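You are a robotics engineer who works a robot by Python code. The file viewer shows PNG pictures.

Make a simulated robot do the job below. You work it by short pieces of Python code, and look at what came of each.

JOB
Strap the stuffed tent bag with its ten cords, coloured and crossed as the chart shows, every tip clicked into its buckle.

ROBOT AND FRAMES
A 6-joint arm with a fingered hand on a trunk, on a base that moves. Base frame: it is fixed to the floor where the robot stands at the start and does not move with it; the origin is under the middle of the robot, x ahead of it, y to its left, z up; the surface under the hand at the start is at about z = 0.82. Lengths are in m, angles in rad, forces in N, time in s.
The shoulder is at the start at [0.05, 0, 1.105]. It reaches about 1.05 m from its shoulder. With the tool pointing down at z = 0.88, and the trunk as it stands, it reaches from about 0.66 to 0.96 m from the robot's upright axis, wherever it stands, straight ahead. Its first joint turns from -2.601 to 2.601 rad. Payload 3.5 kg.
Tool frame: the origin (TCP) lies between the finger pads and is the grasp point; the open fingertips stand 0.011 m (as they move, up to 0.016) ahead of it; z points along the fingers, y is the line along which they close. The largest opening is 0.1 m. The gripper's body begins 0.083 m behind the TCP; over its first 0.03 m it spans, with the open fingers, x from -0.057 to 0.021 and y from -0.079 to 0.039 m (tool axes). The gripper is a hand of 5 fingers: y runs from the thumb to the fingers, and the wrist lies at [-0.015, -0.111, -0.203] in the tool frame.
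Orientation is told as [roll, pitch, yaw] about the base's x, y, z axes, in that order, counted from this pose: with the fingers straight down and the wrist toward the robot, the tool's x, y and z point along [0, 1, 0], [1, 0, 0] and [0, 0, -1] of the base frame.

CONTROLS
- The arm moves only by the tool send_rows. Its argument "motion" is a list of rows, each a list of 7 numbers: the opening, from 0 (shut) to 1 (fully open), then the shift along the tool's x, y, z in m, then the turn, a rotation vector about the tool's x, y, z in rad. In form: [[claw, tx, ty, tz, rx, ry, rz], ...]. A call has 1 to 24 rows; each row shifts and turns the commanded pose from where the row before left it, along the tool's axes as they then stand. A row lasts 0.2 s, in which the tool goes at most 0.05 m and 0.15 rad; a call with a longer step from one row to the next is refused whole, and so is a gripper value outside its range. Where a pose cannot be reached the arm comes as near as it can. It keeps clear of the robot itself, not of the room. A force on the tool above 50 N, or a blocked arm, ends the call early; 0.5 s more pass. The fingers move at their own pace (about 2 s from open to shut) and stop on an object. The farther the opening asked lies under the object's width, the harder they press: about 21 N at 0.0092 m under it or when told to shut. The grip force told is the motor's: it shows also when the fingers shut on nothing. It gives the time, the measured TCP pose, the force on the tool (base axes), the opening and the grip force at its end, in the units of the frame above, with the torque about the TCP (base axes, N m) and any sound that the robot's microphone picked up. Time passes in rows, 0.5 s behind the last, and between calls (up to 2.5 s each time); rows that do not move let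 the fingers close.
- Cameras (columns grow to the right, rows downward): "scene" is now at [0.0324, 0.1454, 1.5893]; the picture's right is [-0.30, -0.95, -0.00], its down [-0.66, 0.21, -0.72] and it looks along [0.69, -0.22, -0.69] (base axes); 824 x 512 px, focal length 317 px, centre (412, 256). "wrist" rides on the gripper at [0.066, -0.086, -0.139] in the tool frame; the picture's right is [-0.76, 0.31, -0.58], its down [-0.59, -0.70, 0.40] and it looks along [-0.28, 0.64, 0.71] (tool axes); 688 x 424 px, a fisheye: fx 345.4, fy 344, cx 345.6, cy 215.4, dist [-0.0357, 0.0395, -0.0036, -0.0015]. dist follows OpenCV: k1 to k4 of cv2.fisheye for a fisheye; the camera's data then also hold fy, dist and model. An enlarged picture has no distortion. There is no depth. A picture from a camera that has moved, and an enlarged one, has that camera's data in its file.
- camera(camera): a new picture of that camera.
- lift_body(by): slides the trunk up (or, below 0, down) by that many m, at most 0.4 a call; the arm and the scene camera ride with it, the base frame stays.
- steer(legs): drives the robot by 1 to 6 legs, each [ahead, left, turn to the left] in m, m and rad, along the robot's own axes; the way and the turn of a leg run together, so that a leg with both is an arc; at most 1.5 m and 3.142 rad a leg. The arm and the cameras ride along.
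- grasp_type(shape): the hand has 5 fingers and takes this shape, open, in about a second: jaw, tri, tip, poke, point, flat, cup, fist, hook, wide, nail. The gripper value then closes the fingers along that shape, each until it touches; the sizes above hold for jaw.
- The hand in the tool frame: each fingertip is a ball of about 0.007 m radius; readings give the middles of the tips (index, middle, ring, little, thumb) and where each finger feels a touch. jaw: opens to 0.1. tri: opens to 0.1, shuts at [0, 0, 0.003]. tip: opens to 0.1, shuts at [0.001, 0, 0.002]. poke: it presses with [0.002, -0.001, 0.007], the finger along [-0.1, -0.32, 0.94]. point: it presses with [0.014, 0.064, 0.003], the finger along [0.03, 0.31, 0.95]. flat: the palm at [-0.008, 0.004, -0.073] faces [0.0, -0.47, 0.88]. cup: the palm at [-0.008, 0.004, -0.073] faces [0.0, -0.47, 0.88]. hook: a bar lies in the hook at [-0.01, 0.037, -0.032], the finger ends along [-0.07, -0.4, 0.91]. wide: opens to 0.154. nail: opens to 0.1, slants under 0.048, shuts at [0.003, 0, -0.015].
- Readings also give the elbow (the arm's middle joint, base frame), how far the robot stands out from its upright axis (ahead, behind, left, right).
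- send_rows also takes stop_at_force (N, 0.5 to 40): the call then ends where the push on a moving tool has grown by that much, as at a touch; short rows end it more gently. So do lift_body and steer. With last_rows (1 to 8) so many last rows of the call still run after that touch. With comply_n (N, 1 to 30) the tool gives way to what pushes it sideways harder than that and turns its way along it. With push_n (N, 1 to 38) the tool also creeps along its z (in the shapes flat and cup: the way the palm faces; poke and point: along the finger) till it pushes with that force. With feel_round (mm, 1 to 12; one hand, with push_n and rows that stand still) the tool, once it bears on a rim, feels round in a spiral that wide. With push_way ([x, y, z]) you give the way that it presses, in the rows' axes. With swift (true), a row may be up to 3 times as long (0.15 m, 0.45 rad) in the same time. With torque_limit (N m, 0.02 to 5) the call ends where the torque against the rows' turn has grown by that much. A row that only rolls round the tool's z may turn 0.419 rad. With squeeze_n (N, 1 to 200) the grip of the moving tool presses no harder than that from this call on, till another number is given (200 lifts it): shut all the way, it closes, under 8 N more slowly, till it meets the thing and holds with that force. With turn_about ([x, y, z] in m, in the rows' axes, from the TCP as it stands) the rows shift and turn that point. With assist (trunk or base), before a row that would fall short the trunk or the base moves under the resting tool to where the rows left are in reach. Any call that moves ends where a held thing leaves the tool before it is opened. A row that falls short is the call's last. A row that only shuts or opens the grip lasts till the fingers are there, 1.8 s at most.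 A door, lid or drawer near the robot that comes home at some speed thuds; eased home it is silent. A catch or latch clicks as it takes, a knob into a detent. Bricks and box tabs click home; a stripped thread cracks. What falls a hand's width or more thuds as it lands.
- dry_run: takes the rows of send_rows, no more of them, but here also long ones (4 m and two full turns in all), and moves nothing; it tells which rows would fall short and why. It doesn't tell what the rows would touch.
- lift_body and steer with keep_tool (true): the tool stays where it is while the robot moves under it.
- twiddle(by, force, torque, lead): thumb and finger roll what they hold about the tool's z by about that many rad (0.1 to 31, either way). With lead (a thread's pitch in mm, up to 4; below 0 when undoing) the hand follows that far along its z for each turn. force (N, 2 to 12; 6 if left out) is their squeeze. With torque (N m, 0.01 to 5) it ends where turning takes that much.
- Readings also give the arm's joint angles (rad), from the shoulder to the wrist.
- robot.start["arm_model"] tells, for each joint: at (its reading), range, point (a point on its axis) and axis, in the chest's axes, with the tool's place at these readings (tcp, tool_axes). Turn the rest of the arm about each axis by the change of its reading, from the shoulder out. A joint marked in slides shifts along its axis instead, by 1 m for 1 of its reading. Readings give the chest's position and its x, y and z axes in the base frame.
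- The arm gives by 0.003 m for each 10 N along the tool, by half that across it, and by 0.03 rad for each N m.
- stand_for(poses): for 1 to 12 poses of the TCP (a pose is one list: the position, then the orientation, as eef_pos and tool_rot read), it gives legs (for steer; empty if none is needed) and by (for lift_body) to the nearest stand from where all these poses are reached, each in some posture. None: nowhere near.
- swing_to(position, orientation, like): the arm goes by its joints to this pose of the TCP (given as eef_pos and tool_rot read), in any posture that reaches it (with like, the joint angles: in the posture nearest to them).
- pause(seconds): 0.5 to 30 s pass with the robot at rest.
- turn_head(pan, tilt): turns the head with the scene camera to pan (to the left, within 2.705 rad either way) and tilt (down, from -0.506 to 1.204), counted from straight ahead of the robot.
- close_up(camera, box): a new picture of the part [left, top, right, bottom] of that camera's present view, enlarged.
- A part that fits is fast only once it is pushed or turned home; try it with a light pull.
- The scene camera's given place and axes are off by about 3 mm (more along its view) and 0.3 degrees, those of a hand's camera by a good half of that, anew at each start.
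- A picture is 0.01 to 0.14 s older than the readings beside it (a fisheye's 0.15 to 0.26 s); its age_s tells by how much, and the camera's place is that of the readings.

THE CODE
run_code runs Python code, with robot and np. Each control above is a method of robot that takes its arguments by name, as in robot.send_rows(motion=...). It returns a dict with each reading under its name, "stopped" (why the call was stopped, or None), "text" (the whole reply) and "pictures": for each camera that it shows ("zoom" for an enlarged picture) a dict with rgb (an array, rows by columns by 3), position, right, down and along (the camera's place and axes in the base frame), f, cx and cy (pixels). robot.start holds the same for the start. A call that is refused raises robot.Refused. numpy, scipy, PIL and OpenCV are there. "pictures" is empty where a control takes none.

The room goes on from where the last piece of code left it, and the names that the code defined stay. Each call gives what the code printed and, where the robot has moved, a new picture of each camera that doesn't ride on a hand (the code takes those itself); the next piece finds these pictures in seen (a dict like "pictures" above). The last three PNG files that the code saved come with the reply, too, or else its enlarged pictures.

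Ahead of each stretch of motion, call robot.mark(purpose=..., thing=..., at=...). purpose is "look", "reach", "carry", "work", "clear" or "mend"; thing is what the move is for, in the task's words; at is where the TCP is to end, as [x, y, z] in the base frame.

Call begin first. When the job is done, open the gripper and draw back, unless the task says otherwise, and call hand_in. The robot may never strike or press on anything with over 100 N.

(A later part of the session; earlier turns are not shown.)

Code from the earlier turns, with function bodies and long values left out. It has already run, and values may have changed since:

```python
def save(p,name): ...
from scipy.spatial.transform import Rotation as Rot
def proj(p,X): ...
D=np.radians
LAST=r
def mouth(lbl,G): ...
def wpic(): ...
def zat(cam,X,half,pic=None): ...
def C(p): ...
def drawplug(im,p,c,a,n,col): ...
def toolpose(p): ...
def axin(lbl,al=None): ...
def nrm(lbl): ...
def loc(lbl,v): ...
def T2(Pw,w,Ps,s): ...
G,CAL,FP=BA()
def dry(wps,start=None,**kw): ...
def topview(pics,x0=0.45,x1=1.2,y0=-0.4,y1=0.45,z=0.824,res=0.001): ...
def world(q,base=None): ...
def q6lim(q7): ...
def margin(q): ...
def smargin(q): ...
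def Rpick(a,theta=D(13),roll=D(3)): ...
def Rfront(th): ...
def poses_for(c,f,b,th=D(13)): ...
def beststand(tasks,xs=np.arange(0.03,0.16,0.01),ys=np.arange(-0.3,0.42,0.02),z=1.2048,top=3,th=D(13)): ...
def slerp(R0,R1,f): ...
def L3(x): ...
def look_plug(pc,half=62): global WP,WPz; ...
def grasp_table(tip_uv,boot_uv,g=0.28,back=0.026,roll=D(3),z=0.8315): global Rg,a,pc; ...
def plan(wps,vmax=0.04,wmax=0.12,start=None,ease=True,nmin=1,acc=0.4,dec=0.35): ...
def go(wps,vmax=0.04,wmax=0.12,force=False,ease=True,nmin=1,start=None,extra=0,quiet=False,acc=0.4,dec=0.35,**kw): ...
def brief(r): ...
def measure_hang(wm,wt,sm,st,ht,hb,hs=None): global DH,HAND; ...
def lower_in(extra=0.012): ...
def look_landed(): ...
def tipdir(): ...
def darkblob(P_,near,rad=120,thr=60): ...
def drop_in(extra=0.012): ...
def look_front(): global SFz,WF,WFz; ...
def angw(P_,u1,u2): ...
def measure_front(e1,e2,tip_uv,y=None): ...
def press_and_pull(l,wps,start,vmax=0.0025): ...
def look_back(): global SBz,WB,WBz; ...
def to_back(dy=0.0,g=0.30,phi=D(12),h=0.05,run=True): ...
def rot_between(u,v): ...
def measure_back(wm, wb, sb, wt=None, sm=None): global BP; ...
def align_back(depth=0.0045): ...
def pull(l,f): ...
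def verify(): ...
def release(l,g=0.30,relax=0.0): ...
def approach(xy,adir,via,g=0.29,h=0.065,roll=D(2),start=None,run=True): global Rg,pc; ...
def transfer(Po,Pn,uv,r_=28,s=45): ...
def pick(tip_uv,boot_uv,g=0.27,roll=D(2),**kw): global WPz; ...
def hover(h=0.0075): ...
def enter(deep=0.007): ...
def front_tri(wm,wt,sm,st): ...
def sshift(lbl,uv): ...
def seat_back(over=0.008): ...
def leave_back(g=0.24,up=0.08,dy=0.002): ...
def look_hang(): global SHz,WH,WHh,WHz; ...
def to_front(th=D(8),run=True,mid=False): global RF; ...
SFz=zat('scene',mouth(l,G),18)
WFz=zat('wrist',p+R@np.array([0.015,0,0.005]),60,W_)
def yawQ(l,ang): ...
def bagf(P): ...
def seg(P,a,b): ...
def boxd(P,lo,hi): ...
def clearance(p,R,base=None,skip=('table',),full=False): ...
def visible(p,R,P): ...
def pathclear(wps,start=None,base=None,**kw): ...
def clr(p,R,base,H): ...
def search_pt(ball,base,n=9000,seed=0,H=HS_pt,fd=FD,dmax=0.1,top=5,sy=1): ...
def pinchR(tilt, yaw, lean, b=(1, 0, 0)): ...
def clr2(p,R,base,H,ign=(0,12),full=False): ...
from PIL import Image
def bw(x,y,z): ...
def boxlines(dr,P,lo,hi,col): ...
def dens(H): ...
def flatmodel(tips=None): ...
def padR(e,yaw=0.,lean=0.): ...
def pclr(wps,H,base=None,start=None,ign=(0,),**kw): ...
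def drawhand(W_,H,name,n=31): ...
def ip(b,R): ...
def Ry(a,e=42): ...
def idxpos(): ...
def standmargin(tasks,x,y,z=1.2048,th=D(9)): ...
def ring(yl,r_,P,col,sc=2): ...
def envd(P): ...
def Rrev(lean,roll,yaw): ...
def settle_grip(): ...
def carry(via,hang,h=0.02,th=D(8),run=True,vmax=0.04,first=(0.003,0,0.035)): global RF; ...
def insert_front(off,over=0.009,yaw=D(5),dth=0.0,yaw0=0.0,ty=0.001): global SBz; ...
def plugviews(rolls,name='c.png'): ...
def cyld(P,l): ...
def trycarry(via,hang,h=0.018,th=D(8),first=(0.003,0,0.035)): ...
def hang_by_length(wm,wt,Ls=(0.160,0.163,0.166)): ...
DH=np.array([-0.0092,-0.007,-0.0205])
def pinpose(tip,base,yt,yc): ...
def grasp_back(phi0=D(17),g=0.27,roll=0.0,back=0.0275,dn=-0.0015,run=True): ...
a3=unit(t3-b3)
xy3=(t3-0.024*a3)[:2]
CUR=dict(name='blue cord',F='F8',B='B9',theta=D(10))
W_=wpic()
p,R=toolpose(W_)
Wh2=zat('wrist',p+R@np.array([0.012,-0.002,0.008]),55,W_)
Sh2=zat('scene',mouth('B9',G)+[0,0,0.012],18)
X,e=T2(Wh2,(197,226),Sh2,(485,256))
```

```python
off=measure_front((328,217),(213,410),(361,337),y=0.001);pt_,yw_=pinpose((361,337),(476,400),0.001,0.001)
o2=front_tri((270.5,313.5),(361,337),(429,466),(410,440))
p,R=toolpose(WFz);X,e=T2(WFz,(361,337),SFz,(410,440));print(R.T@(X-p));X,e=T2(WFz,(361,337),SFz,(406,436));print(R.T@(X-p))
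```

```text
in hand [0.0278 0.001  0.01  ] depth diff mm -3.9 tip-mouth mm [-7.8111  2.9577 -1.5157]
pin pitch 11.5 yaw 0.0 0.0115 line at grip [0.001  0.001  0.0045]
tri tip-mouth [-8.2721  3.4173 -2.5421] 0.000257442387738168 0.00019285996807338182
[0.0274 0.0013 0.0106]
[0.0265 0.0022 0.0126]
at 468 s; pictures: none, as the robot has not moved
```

```python
ok=insert_front(0.5*off+0.5*o2,dth=D(1.5),yaw0=0,yaw=D(5),ty=0.001)
```

```text
t 471.4 pos [0.8004, -0.0578, 0.9851] F [7.9, 1.6, 13.8] w 0.0085 ff 20.8 touch: [[0.0002, 0.0098, 0.0033], -, -, -, [-0.0027, -0.0037, 0.0021]] | heard: snap
  err mm [ 1.9 -0.7  3.9] deg [ 0.43 -0.2  -0.42]
  force (axis,y,n) [-15.9   1.1   1.4]
t 472.6 pos [0.8049, -0.0572, 0.9886] F [-3.9, -0.7, -5.1] w 0.0084 ff 21.1 mean force: [-3.33, -2.01, -4.83] | touch: [[0.0017, 0.0085, 0.0027], -, -, -, [0.0001, -0.0055, 0.0029]]
  err mm [ 0.1 -0.5 -1.6] deg [0.08 0.25 0.02]
  pull [ 5.9 -1.8  0.1]
back mouth px [[457.1626 308.3133]]
at 473 s; pictures: scene, a.png, b.png
```

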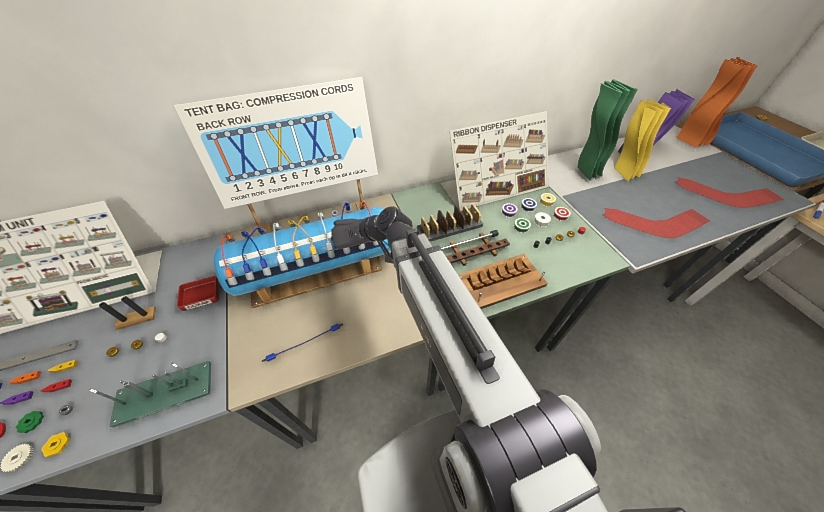

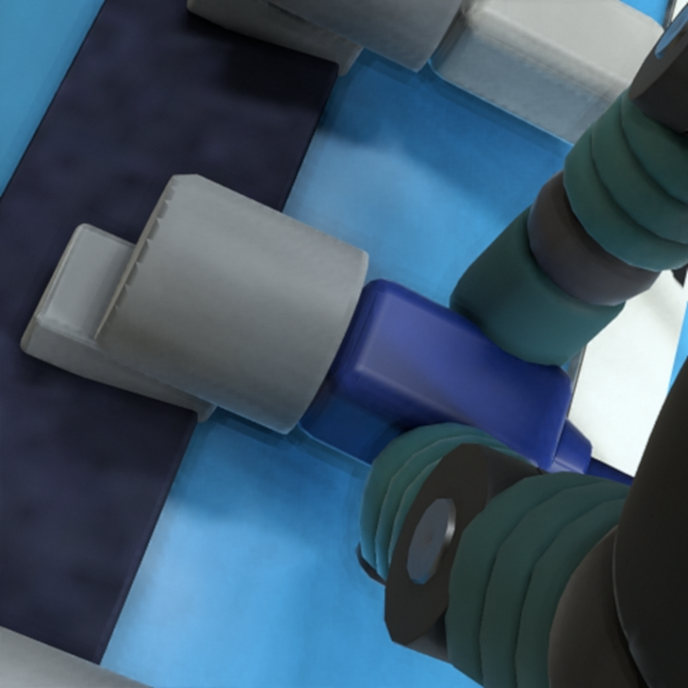

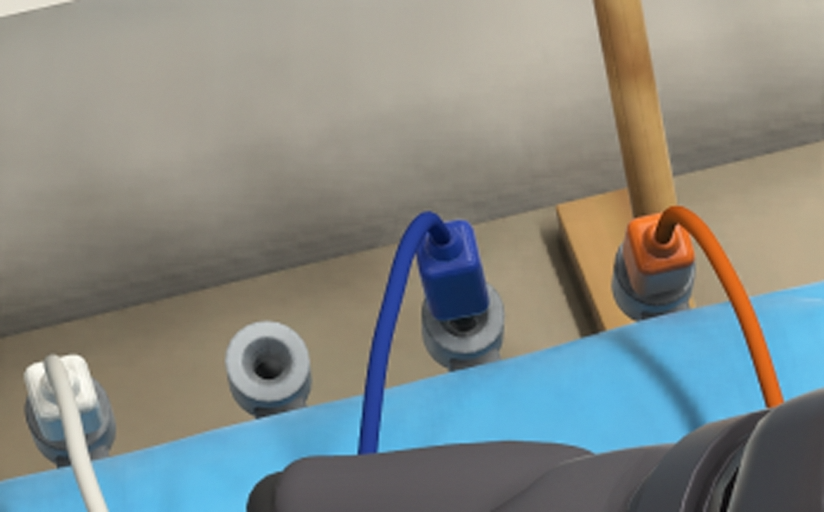

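```python
release('F8',g=0.26,relax=0.002);to_back(dy=0.001,g=0.26,phi=D(16),h=0.055)
```

```text
t 475.1 pos [0.8046, -0.0571, 0.9885] F [-0.8, 0.2, 0.7] w 0.0246 ff 0.0 
  err mm [ 0.9 -0.3 -0.1] deg [-0.14  0.19 -0.1 ]
rows 10 margins [2.503 0.746 9.    0.033 1.957 0.309 0.861] max jump 0.11
t 477.6 pos [0.9379, -0.0917, 1.0479] F [0.5, 0.3, -0.8] w 0.0246 ff 0.1 
  err mm [ 1.7 -1.1  0.1] deg [-0.07  0.13 -0.01]
mouth px [[345.5074 367.4777]] [[442.9898 259.0717]]
at 478 s; pictures: scene, a.png, b.png
```

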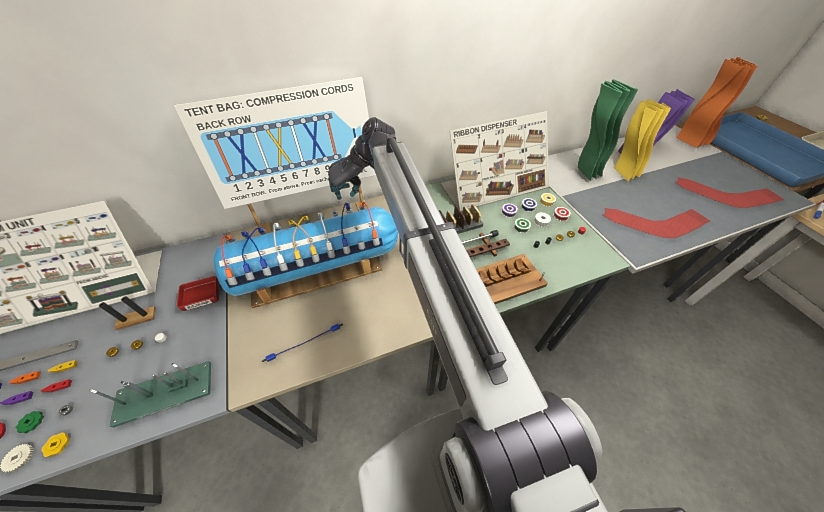

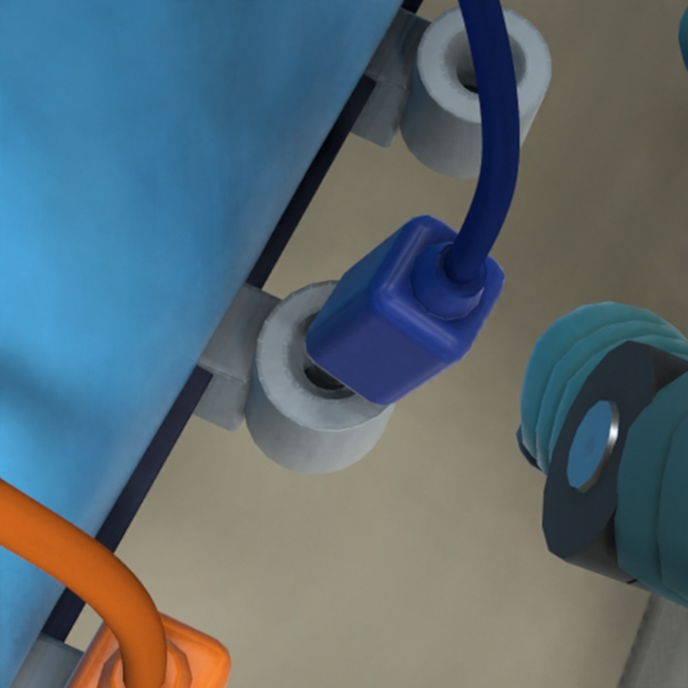

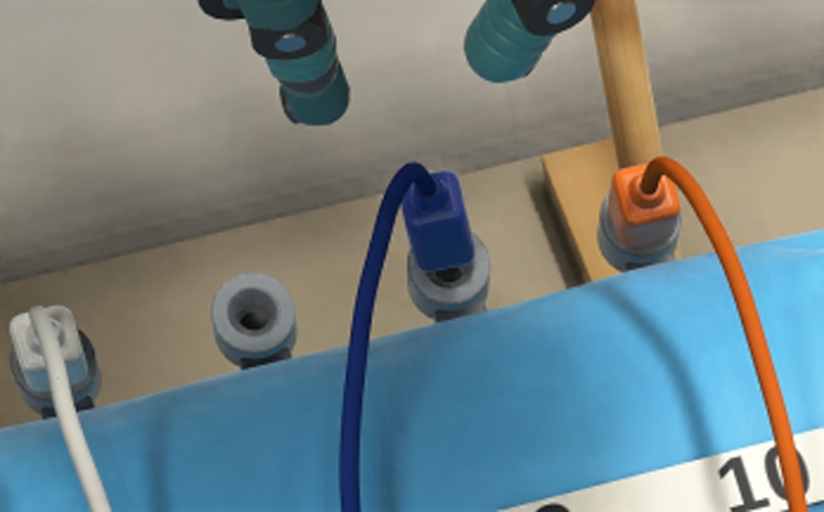

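```python
measure_back((331,355),(463,268),(427,189),sm=(448,265))
def plugviews(rolls,name='c.png'):
    l=CUR['B'];Q=rot_between(axin(l),BP['a']);ims=[];u,v=proj(C(WBz),BP['t']-0.024*BP['a'])[0]
    for ro in rolls:
        n_=Rot.from_rotvec(BP['a']*D(ro)).apply(Q@nrm(l));im=Image.fromarray(WBz['rgb']);drawplug(im,C(WBz),BP['t']-0.024*BP['a'],BP['a'],n_,'red');ims.append(np.array(im.crop((int(u)-150,int(v)-150,int(u)+150,int(v)+150))))
    Image.fromarray(np.hstack(ims)).resize((len(rolls)*400,400)).save(name)
plugviews((-8,0,8,16))
```

```text
mouth-model [-0.0021  0.0004 -0.001 ] len 0.0384 err 0.0005 pitch 69.9 lat -3.8 tip [ 3.5  0.  -0. ] [ 5.0799 -0.1088 -0.4306]
at 478 s; pictures: c.png
```

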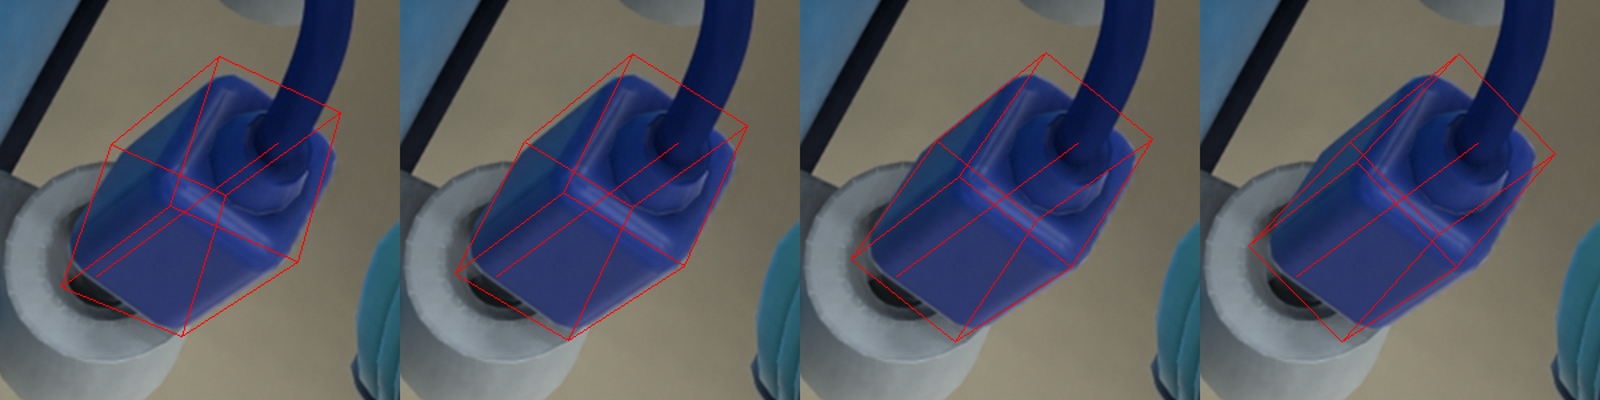

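```python
print(LAST['fingertips'][0],LAST['fingertips'][4])
grasp_back(phi0=D(25),g=0.26,roll=D(4),dn=-0.0005)
```

```text
[0.0012, 0.0195, 0.0041] [-0.0003, -0.0211, 0.0036]
rows 6 margins [2.54  0.787 9.    0.052 2.203 0.226 1.271] max jump 0.05
t 479.0 pos [0.9501, -0.0912, 0.9949] F [0.5, -0.6, 0.7] w 0.0246 ff 0.1 
  err mm [ 1.1 -0.9  0.1] deg [ 0.38 -0.04 -0.09]
t 480.7 pos [0.9496, -0.0922, 0.9941] F [-0.5, -0.1, 0.4] w 0.0146 ff 20.6 mean force: [-0.04, 0.02, 0.15] | touch: [[0.001, 0.0121, 0.0014], -, -, -, [0.0002, -0.0023, 0.0026]]
contacts [array([ 0.9493, -0.0801,  0.9922]), array([ 0.9498, -0.0946,  0.9916])] gap 0.0144
mouth px [[321.1916 397.3411]] [[442.8586 259.3884]]
at 481 s; pictures: scene, c.png, a.png, b.png
```

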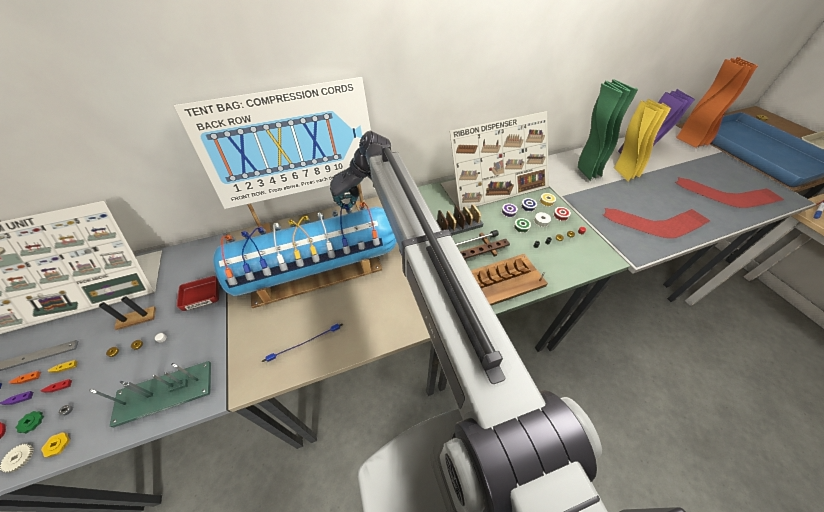

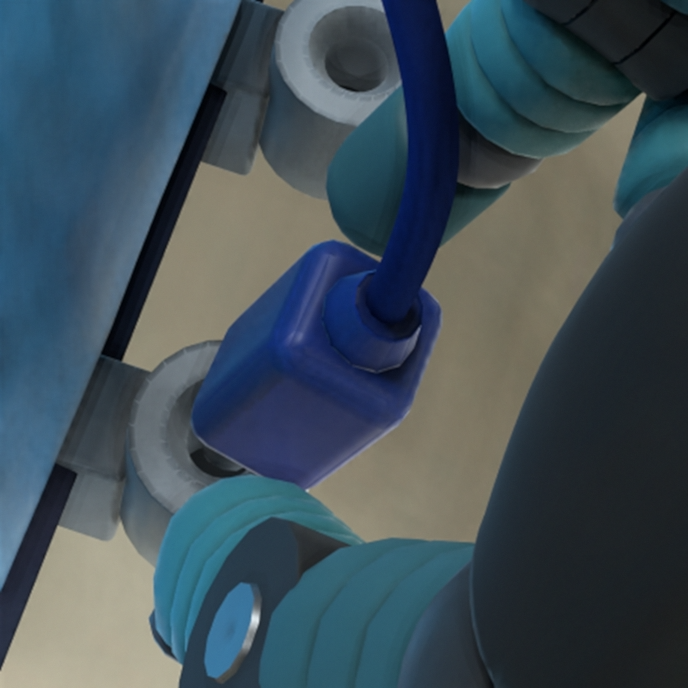

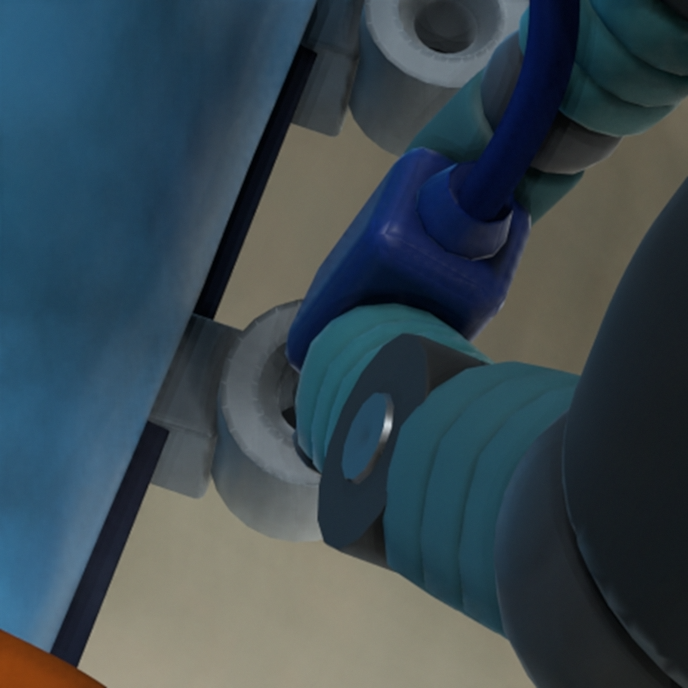

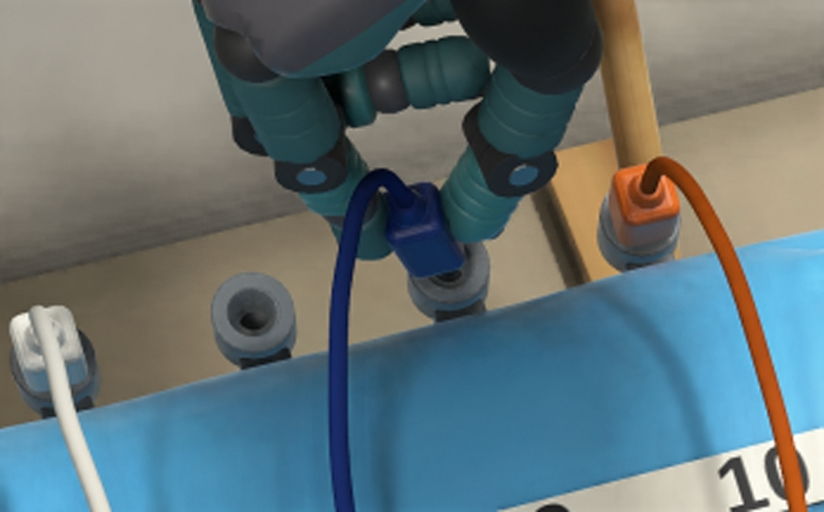

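```python
measure_back((313,391),(486,200),(405,200),sm=(448,265))
ok=seat_back(over=0.009)
```

```text
mouth-model [-0.0009  0.0002 -0.0004] len 0.0387 err 0.0004 pitch 65.6 lat -11.8 tip [ 3.5  0.  -0. ] [ 4.7211 -0.2612 -0.2912]
rows 5 margins [2.53  0.836 9.    0.056 1.997 0.293 1.032] max jump 0.12
t 483.8 pos [0.9504, -0.0974, 0.9841] F [-9.4, -2.8, 14.0] w 0.0129 ff 21.0 touch: [[0.002, 0.0114, 0.0011], -, -, -, [0.0008, -0.0019, 0.0028]] | heard: snap
  err mm [-4.7 -1.4  6.7] deg [ 0.47  0.16 -0.22]
  force (axis,y,n) [-17.   -2.2   0.2]
t 484.8 pos [0.9492, -0.0976, 0.9866] F [4.2, -0.6, 0.4] w 0.0124 ff 20.5 mean force: [4.14, -0.34, -0.08] | touch: [[0.0019, 0.0114, 0.0008], -, -, -, [-0.0002, -0.0035, 0.0034]]
  err mm [ 2.1 -1.1 -2.3] deg [ 0.12  0.18 -0.44]
  pull [ 2.4 -0.6  3.3]
mouth px [[264.662  420.2094]] [[442.9678 259.103 ]]
at 485 s; pictures: scene, a.png, b.png
```

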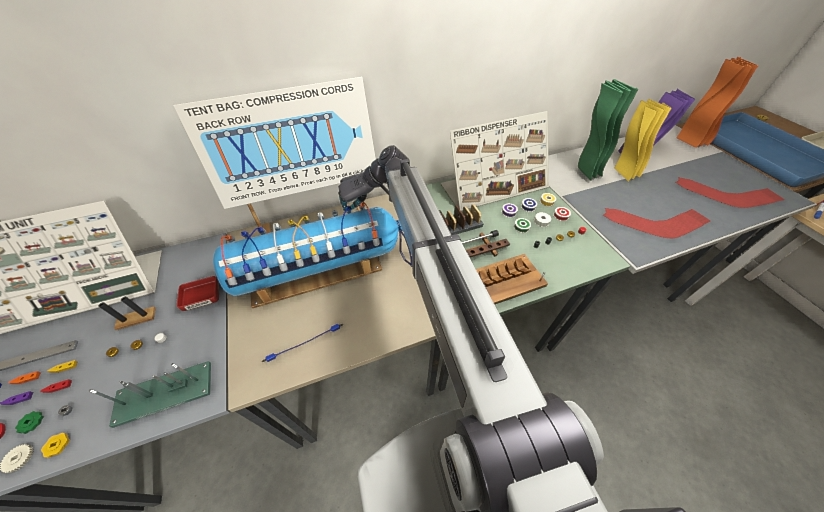

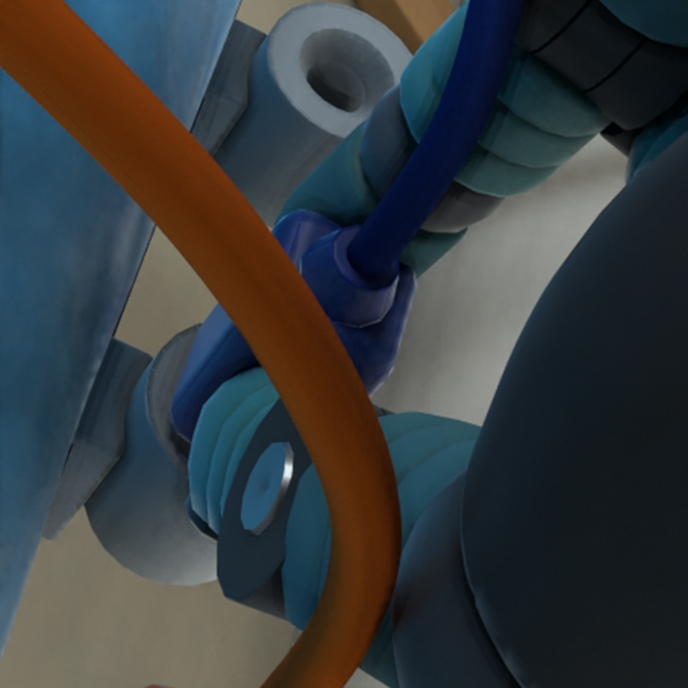

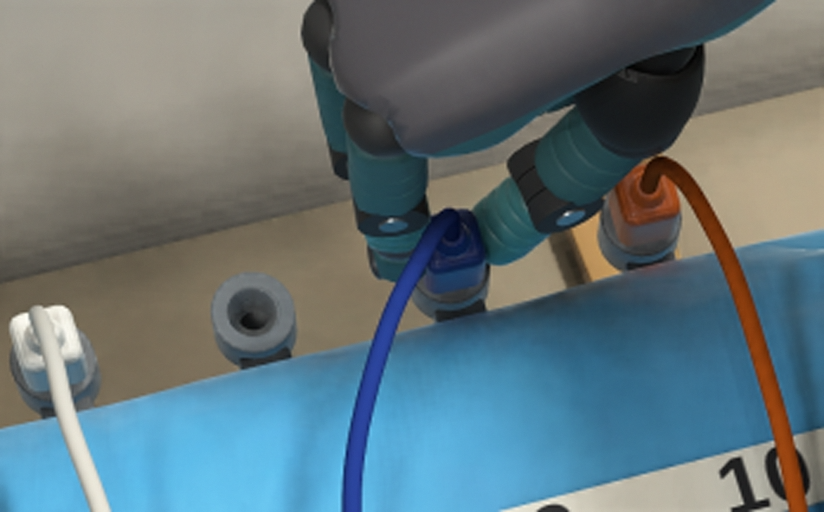

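```python
leave_back(g=0.22,dy=0.004);verify();ARCHMIN=-0.17
CUR=dict(name='blue cord',F='F9',B='B8',theta=D(9))
approach(xy3,a3[:2],[(np.array([0.81,0.02,1.11]),0.06),(np.array([0.67,0.165,1.0]),0.55)],g=0.27,h=0.056,roll=D(3))
```

```text
t 485.8 pos [0.9474, -0.0974, 0.987] F [-0.1, 0.7, 0.0] w 0.0232 ff 0.1 
  err mm [-0.8 -0.9 -0.3] deg [ 0.34  0.32 -0.31]
t 487.6 pos [0.9109, -0.098, 1.0712] F [0.6, 1.0, 0.1] w 0.0288 ff 0.1 
  err mm [-1.2 -1.5  2.3] deg [ 0.24 -0.1  -0.01]
rows 18 margins [1.762 0.663 9.    0.016 2.189 0.215 1.245] max jump 0.21
t 491.8 pos [0.5901, 0.2036, 0.8829] F [-0.2, -1.0, 0.0] w 0.0288 ff 0.0 
  err mm [-0.8  0.7  1.7] deg [ 0.14  0.42 -0.09]
at 492 s; pictures: scene, c.png, a.png, b.png
```

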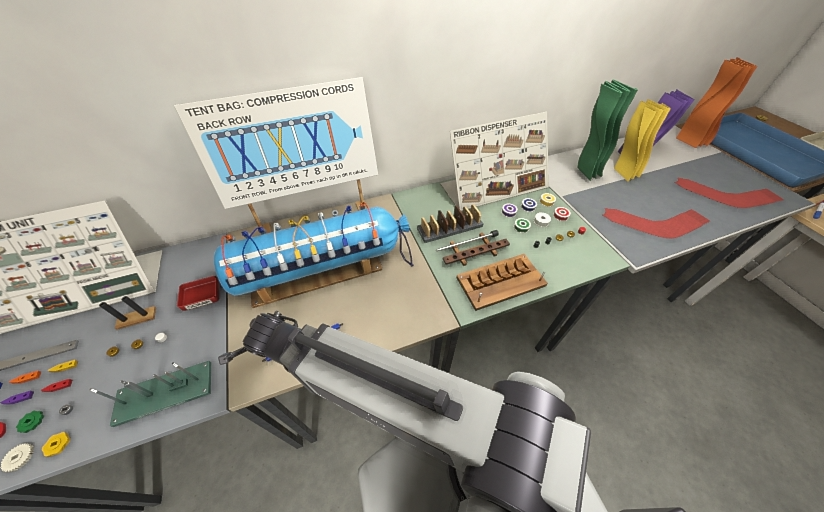

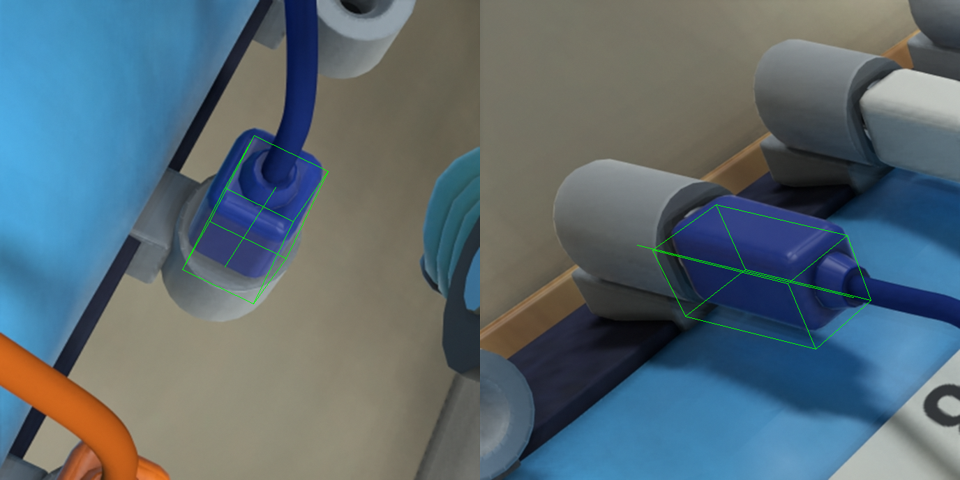

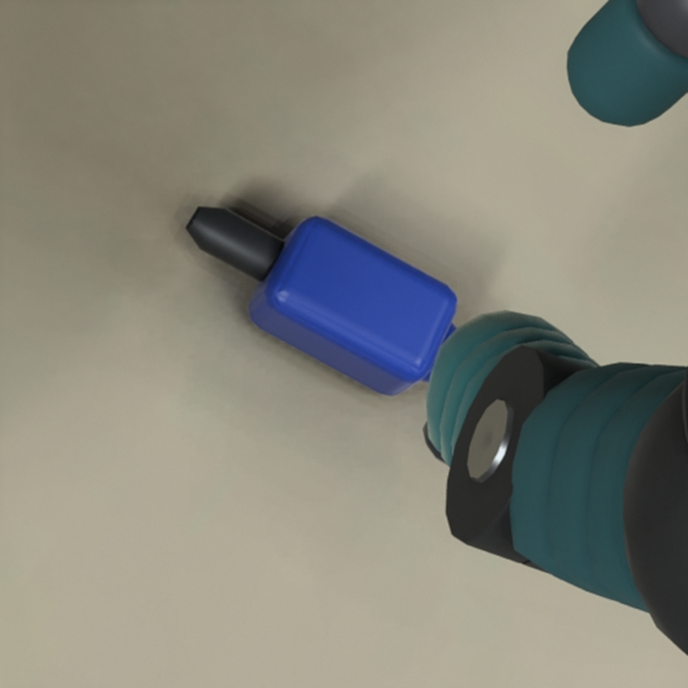

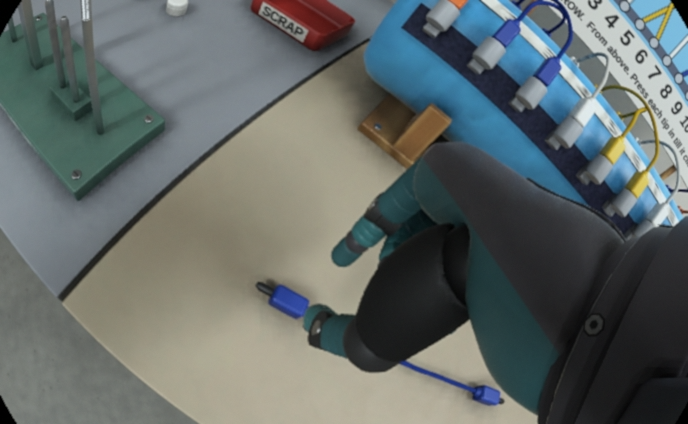

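```python
pick((192,218),(465,362),g=0.27);ok=settle_grip()
via=[((0.635,0.225,0.97),0.03),((0.695,0.19,1.13),0.3),((0.785,0.06,1.22),0.8),((0.848,-0.046,1.19),1.0)]
if ok:
    trycarry(via,(0.1,0.005,-0.132),first=(0.006,0.003,0.03));carry(via,(0.1,0.005,-0.132),h=0.017,th=D(8),first=(0.006,0.003,0.03))
```

```text
picks (192, 218) (462, 366) [0.59   0.2049 0.8819] [0.59   0.2049 0.8819]
plug [0.5873 0.2125 0.826 ] [-0.204  0.979  0.   ] len 0.0403
t 493.2 pos [0.5859, 0.2068, 0.8327] F [-0.8, 0.1, -0.2] w 0.0288 ff 0.1 
  err mm [ 0.8 -2.   1.2] deg [0.07 0.2  0.03]
t 495.1 pos [0.5844, 0.2082, 0.831] F [0.1, 1.3, 3.6] w 0.0201 ff 20.7 mean force: [0.03, 0.32, 2.68] | touch: [[0.0, 0.0099, 0.004], -, -, -, [0.001, -0.0066, 0.0018]]
[[0.0012, 0.0129, 0.0024], [-0.0084, -0.0155, -0.0474], [-0.0225, -0.0199, -0.0527], [-0.0316, -0.0167, -0.0621], [0.001, -0.0112, 0.0008]]
contact heights [np.float64(0.8267), np.float64(0.8296)] gap 0.0165
contacts [array([0.5938, 0.2108, 0.8267]), array([0.5776, 0.2081, 0.8296])] gap 0.0165
rows 24 margins [1.743 0.508 9.    0.029 2.087 0.474 0.965] max jump 0.21
free tip clearance (0.016, 'arches')
clearance [((0.0434, 'table', 5), 0), ((0.0733, 'table', 5), 1), ((0.0748, 'arches', 12), 23)]
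rows 24 margins [1.743 0.509 9.    0.029 2.086 0.472 0.964] max jump 0.21
t 500.3 pos [0.855, -0.0519, 1.1187] F [0.4, 0.1, 0.4] w 0.01 ff 10.2 touch: [[0.0024, 0.0093, 0.0035], -, -, -, [0.0025, -0.0054, 0.0022]]
  err mm [-0.4 -2.1 -1.2] deg [-0.    0.02 -0.47]
[[0.0007, 0.0087, 0.0032], None, None, None, [0.0012, -0.0048, 0.002]]
still? 0 after 2
mouth px [[279.8698 289.7513]] [[458.0708 301.3681]]
at 502 s; pictures: scene, a.png, b.png, c.png
```

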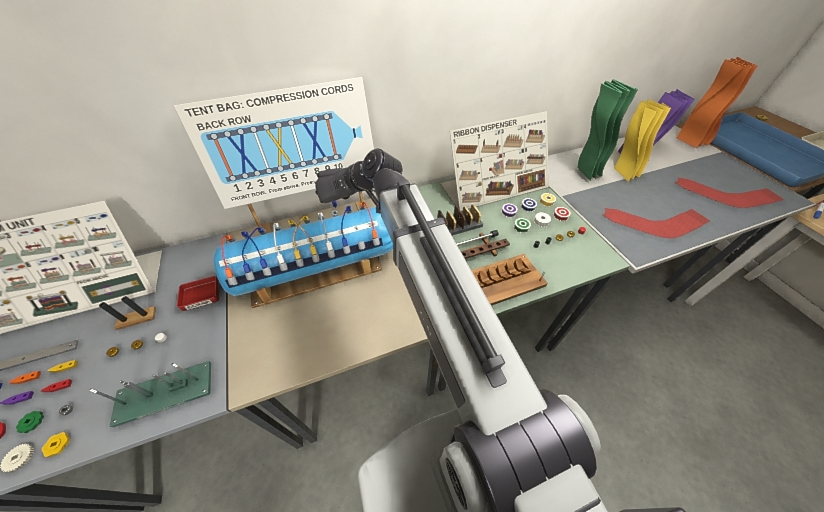

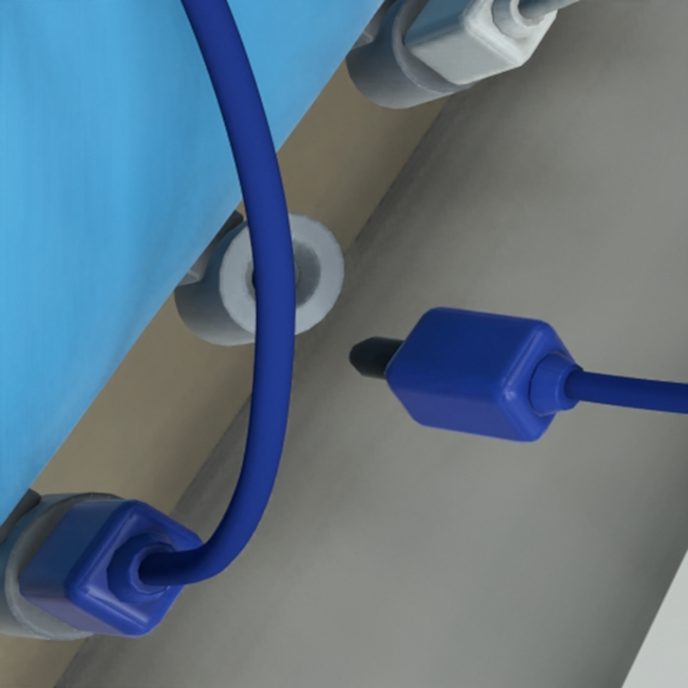

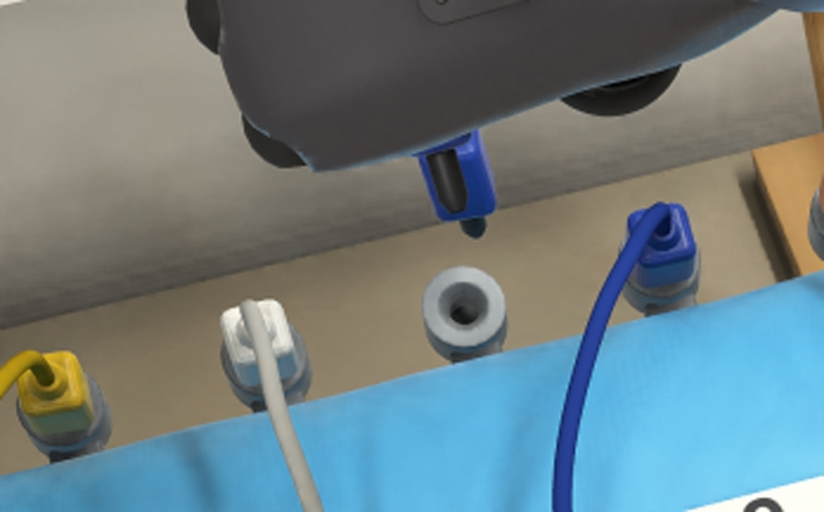

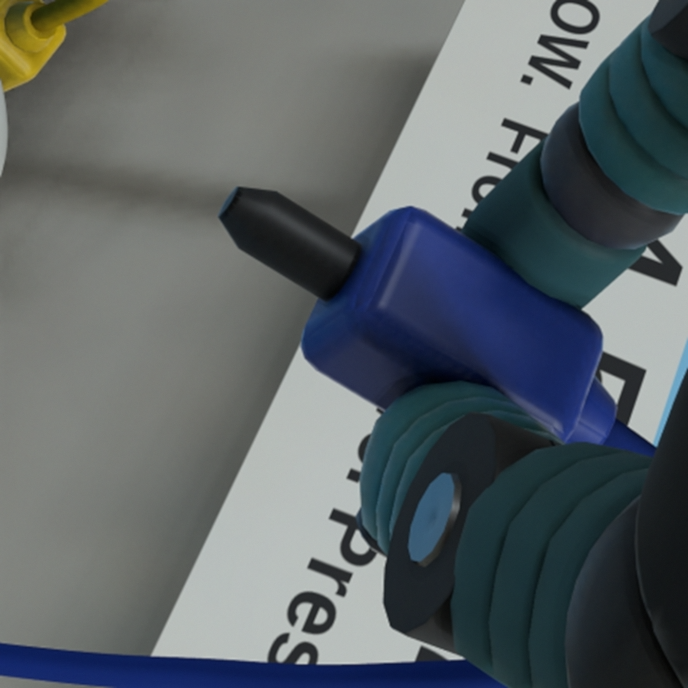

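```python
measure_hang((282,275),(356,356),(464,307),(475,231),(228,202),(343,269),(456,209))
hover(h=0.0075)
```

```text
mouth-model [-0.0082 -0.0011  0.0052] err 0.0001 0.0003 move [-0.0057  0.0063 -0.0159] hang [ 0.1068 -0.0009 -0.1308]
held y 0.00195 [0.0273 0.0019 0.0068] [0.9884 0.     0.152 ] 0.011602421394407087
held tri [0.0277 0.0004 0.0043] 0.000250263969447499
t 503.5 pos [0.8477, -0.0466, 1.1089] F [-0.6, 0.6, -0.3] w 0.0094 ff 9.7 touch: [[0.0022, 0.0095, 0.0029], -, -, -, [0.0007, -0.0055, 0.002]]
  err mm [ 0.1 -2.7 -0.4] deg [ 0.04  0.19 -0.06]
still? 0 after 1
mouth px [[276.8474 285.4366]] [[458.1471 301.5391]]
at 504 s; pictures: scene, a.png, b.png, c.png
```

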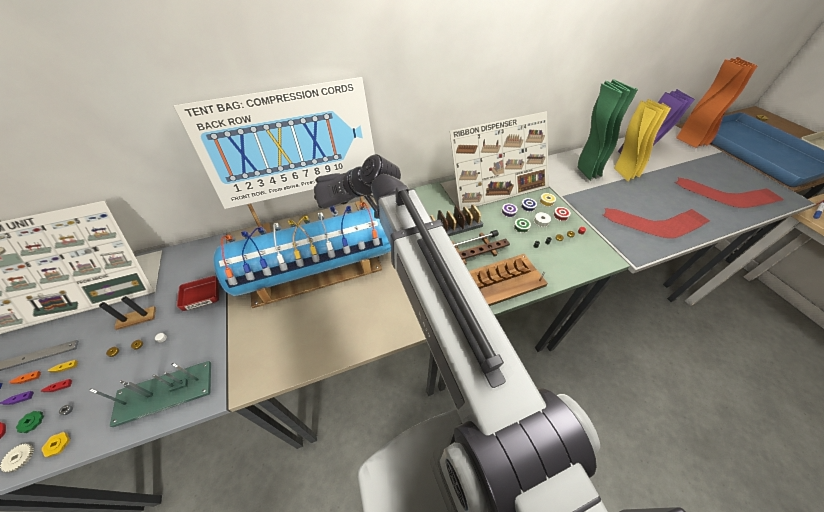

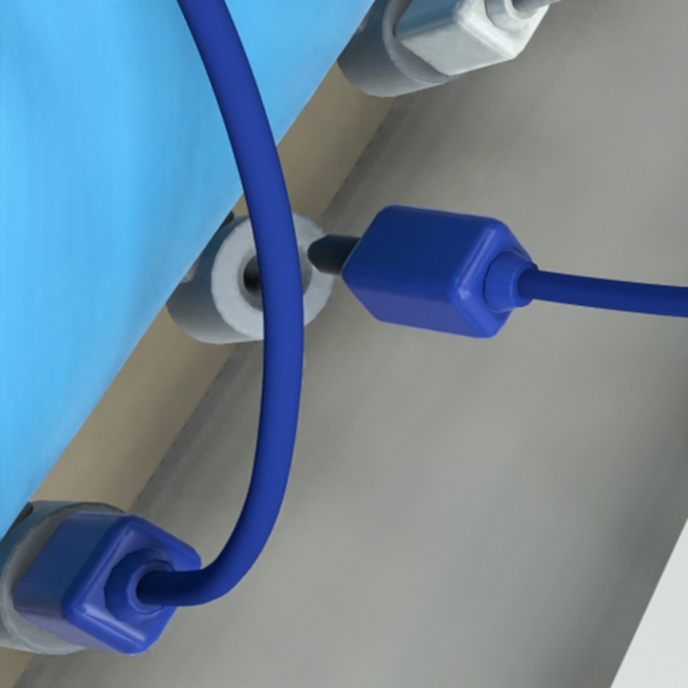

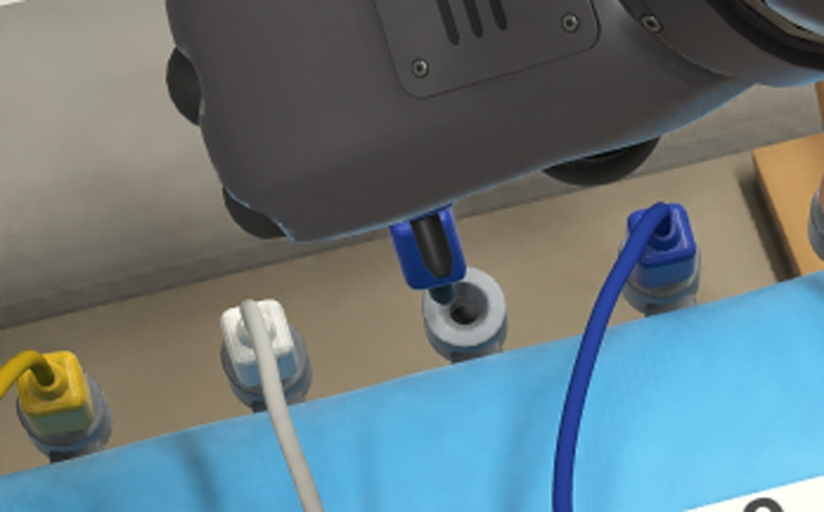

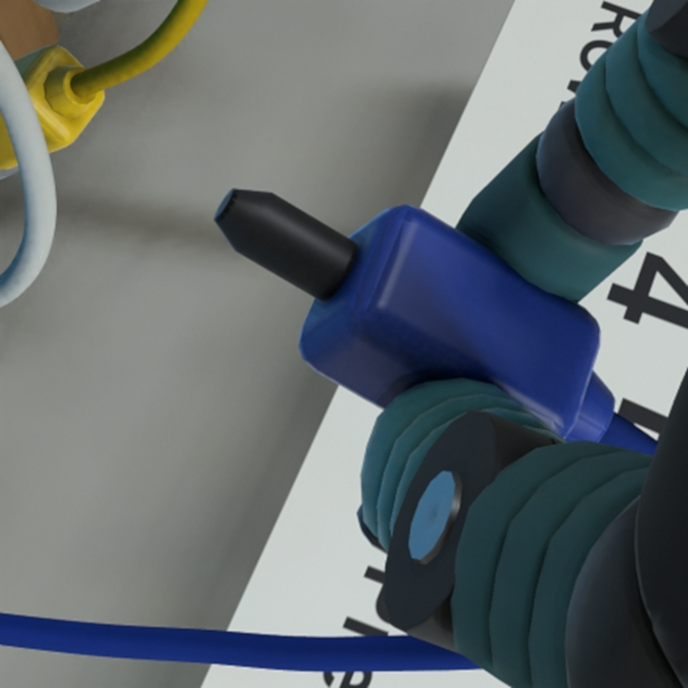

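```python
measure_hang((274,275),(314,253),(464,307),(443,298),(224,204),(339,269),(442,274))
if np.linalg.norm(DH[:2])<0.007 and DH[2]<-0.003:
    enter(deep=0.009);look_landed()
    W_=wpic();p,R=toolpose(W_);Wh2=zat('wrist',p+R@np.array([0.012,-0.002,0.008]),55,W_);save(Wh2,'c.png')
```

```text
mouth-model [-0.0061 -0.0011  0.0032] err 0.0001 0.0003 move [ 0.0018 -0.0041 -0.0052] hang [ 0.1067  0.0043 -0.1328]
held y 0.0015999999999999999 [0.0275 0.0016 0.0068] [0.9842 0.     0.177 ] 0.011459821224142566
held tri [0.0276 0.0007 0.0053] 0.0002097895529044112
t 506.2 pos [0.8551, -0.05, 1.0946] F [-0.3, -0.3, -0.2] w 0.0094 ff 9.7 touch: [[0.002, 0.0098, 0.0027], -, -, -, [0.0007, -0.0052, 0.0021]]
  err mm [ 1.9 -1.3 -0.1] deg [0.04 0.19 0.05]
at 506 s; pictures: scene, a.png, b.png, c.png
```

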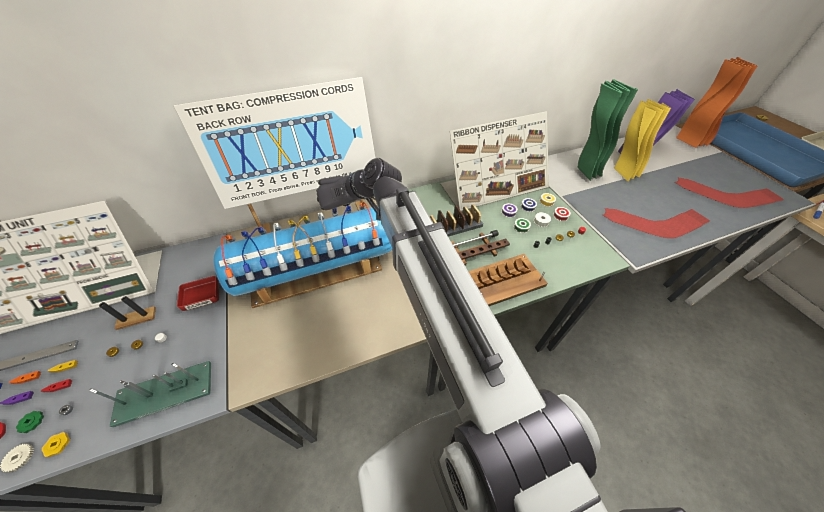

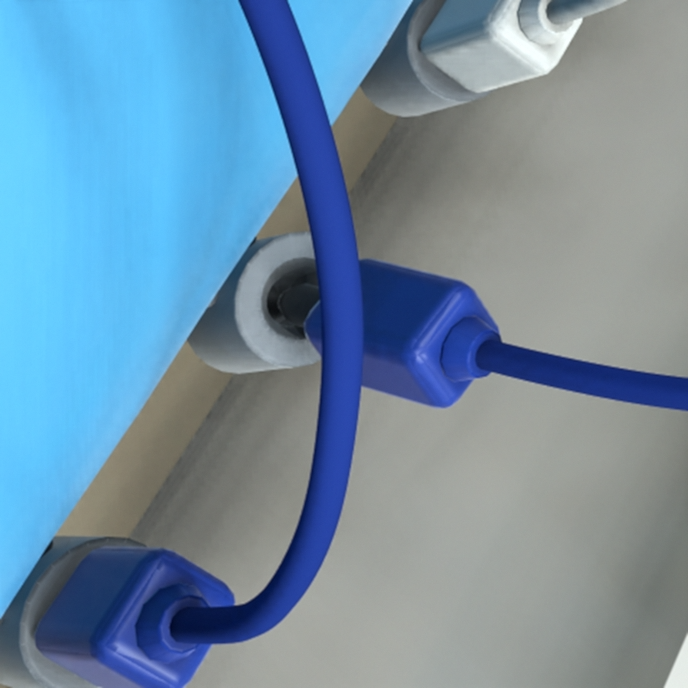

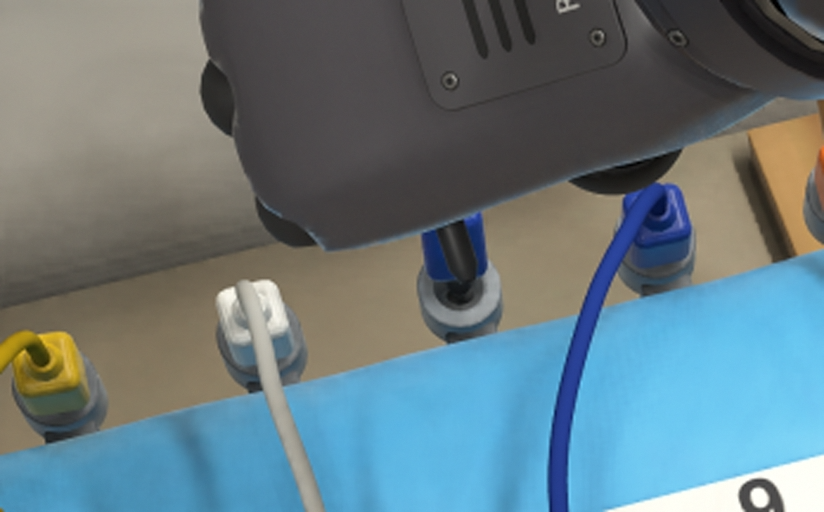

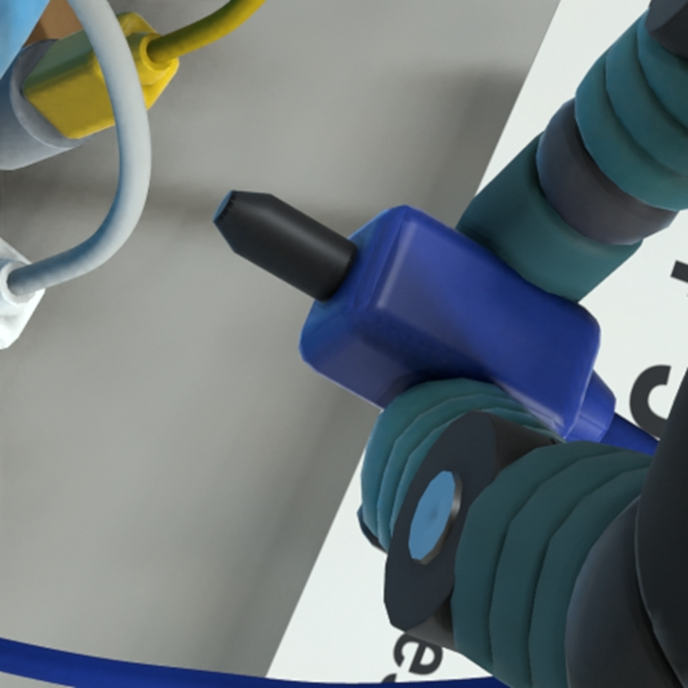

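```python
HAND=dict(tip=np.array([0.0274,0.0012,0.0078]),a=np.array([1,0,0.15]))
to_front(th=D(9),mid=True)
```

```text
rows 12 margins [2.488 0.776 9.    0.048 1.951 0.997 0.719] max jump 0.02
t 509.3 pos [0.8202, -0.102, 1.0048] F [0.3, 0.5, -0.5] w 0.0094 ff 9.6 touch: [[0.0019, 0.0094, 0.0027], -, -, -, [0.0007, -0.0051, 0.002]]
  err mm [ 0.8 -1.1  2.2] deg [-0.05 -0.07 -0.01]
model mouth px [[254.1687 312.9585]] [[572.704  422.1882]] tip px [[349.0301 344.0881]] [[566.2903 398.6725]]
at 510 s; pictures: scene, a.png, b.png
```

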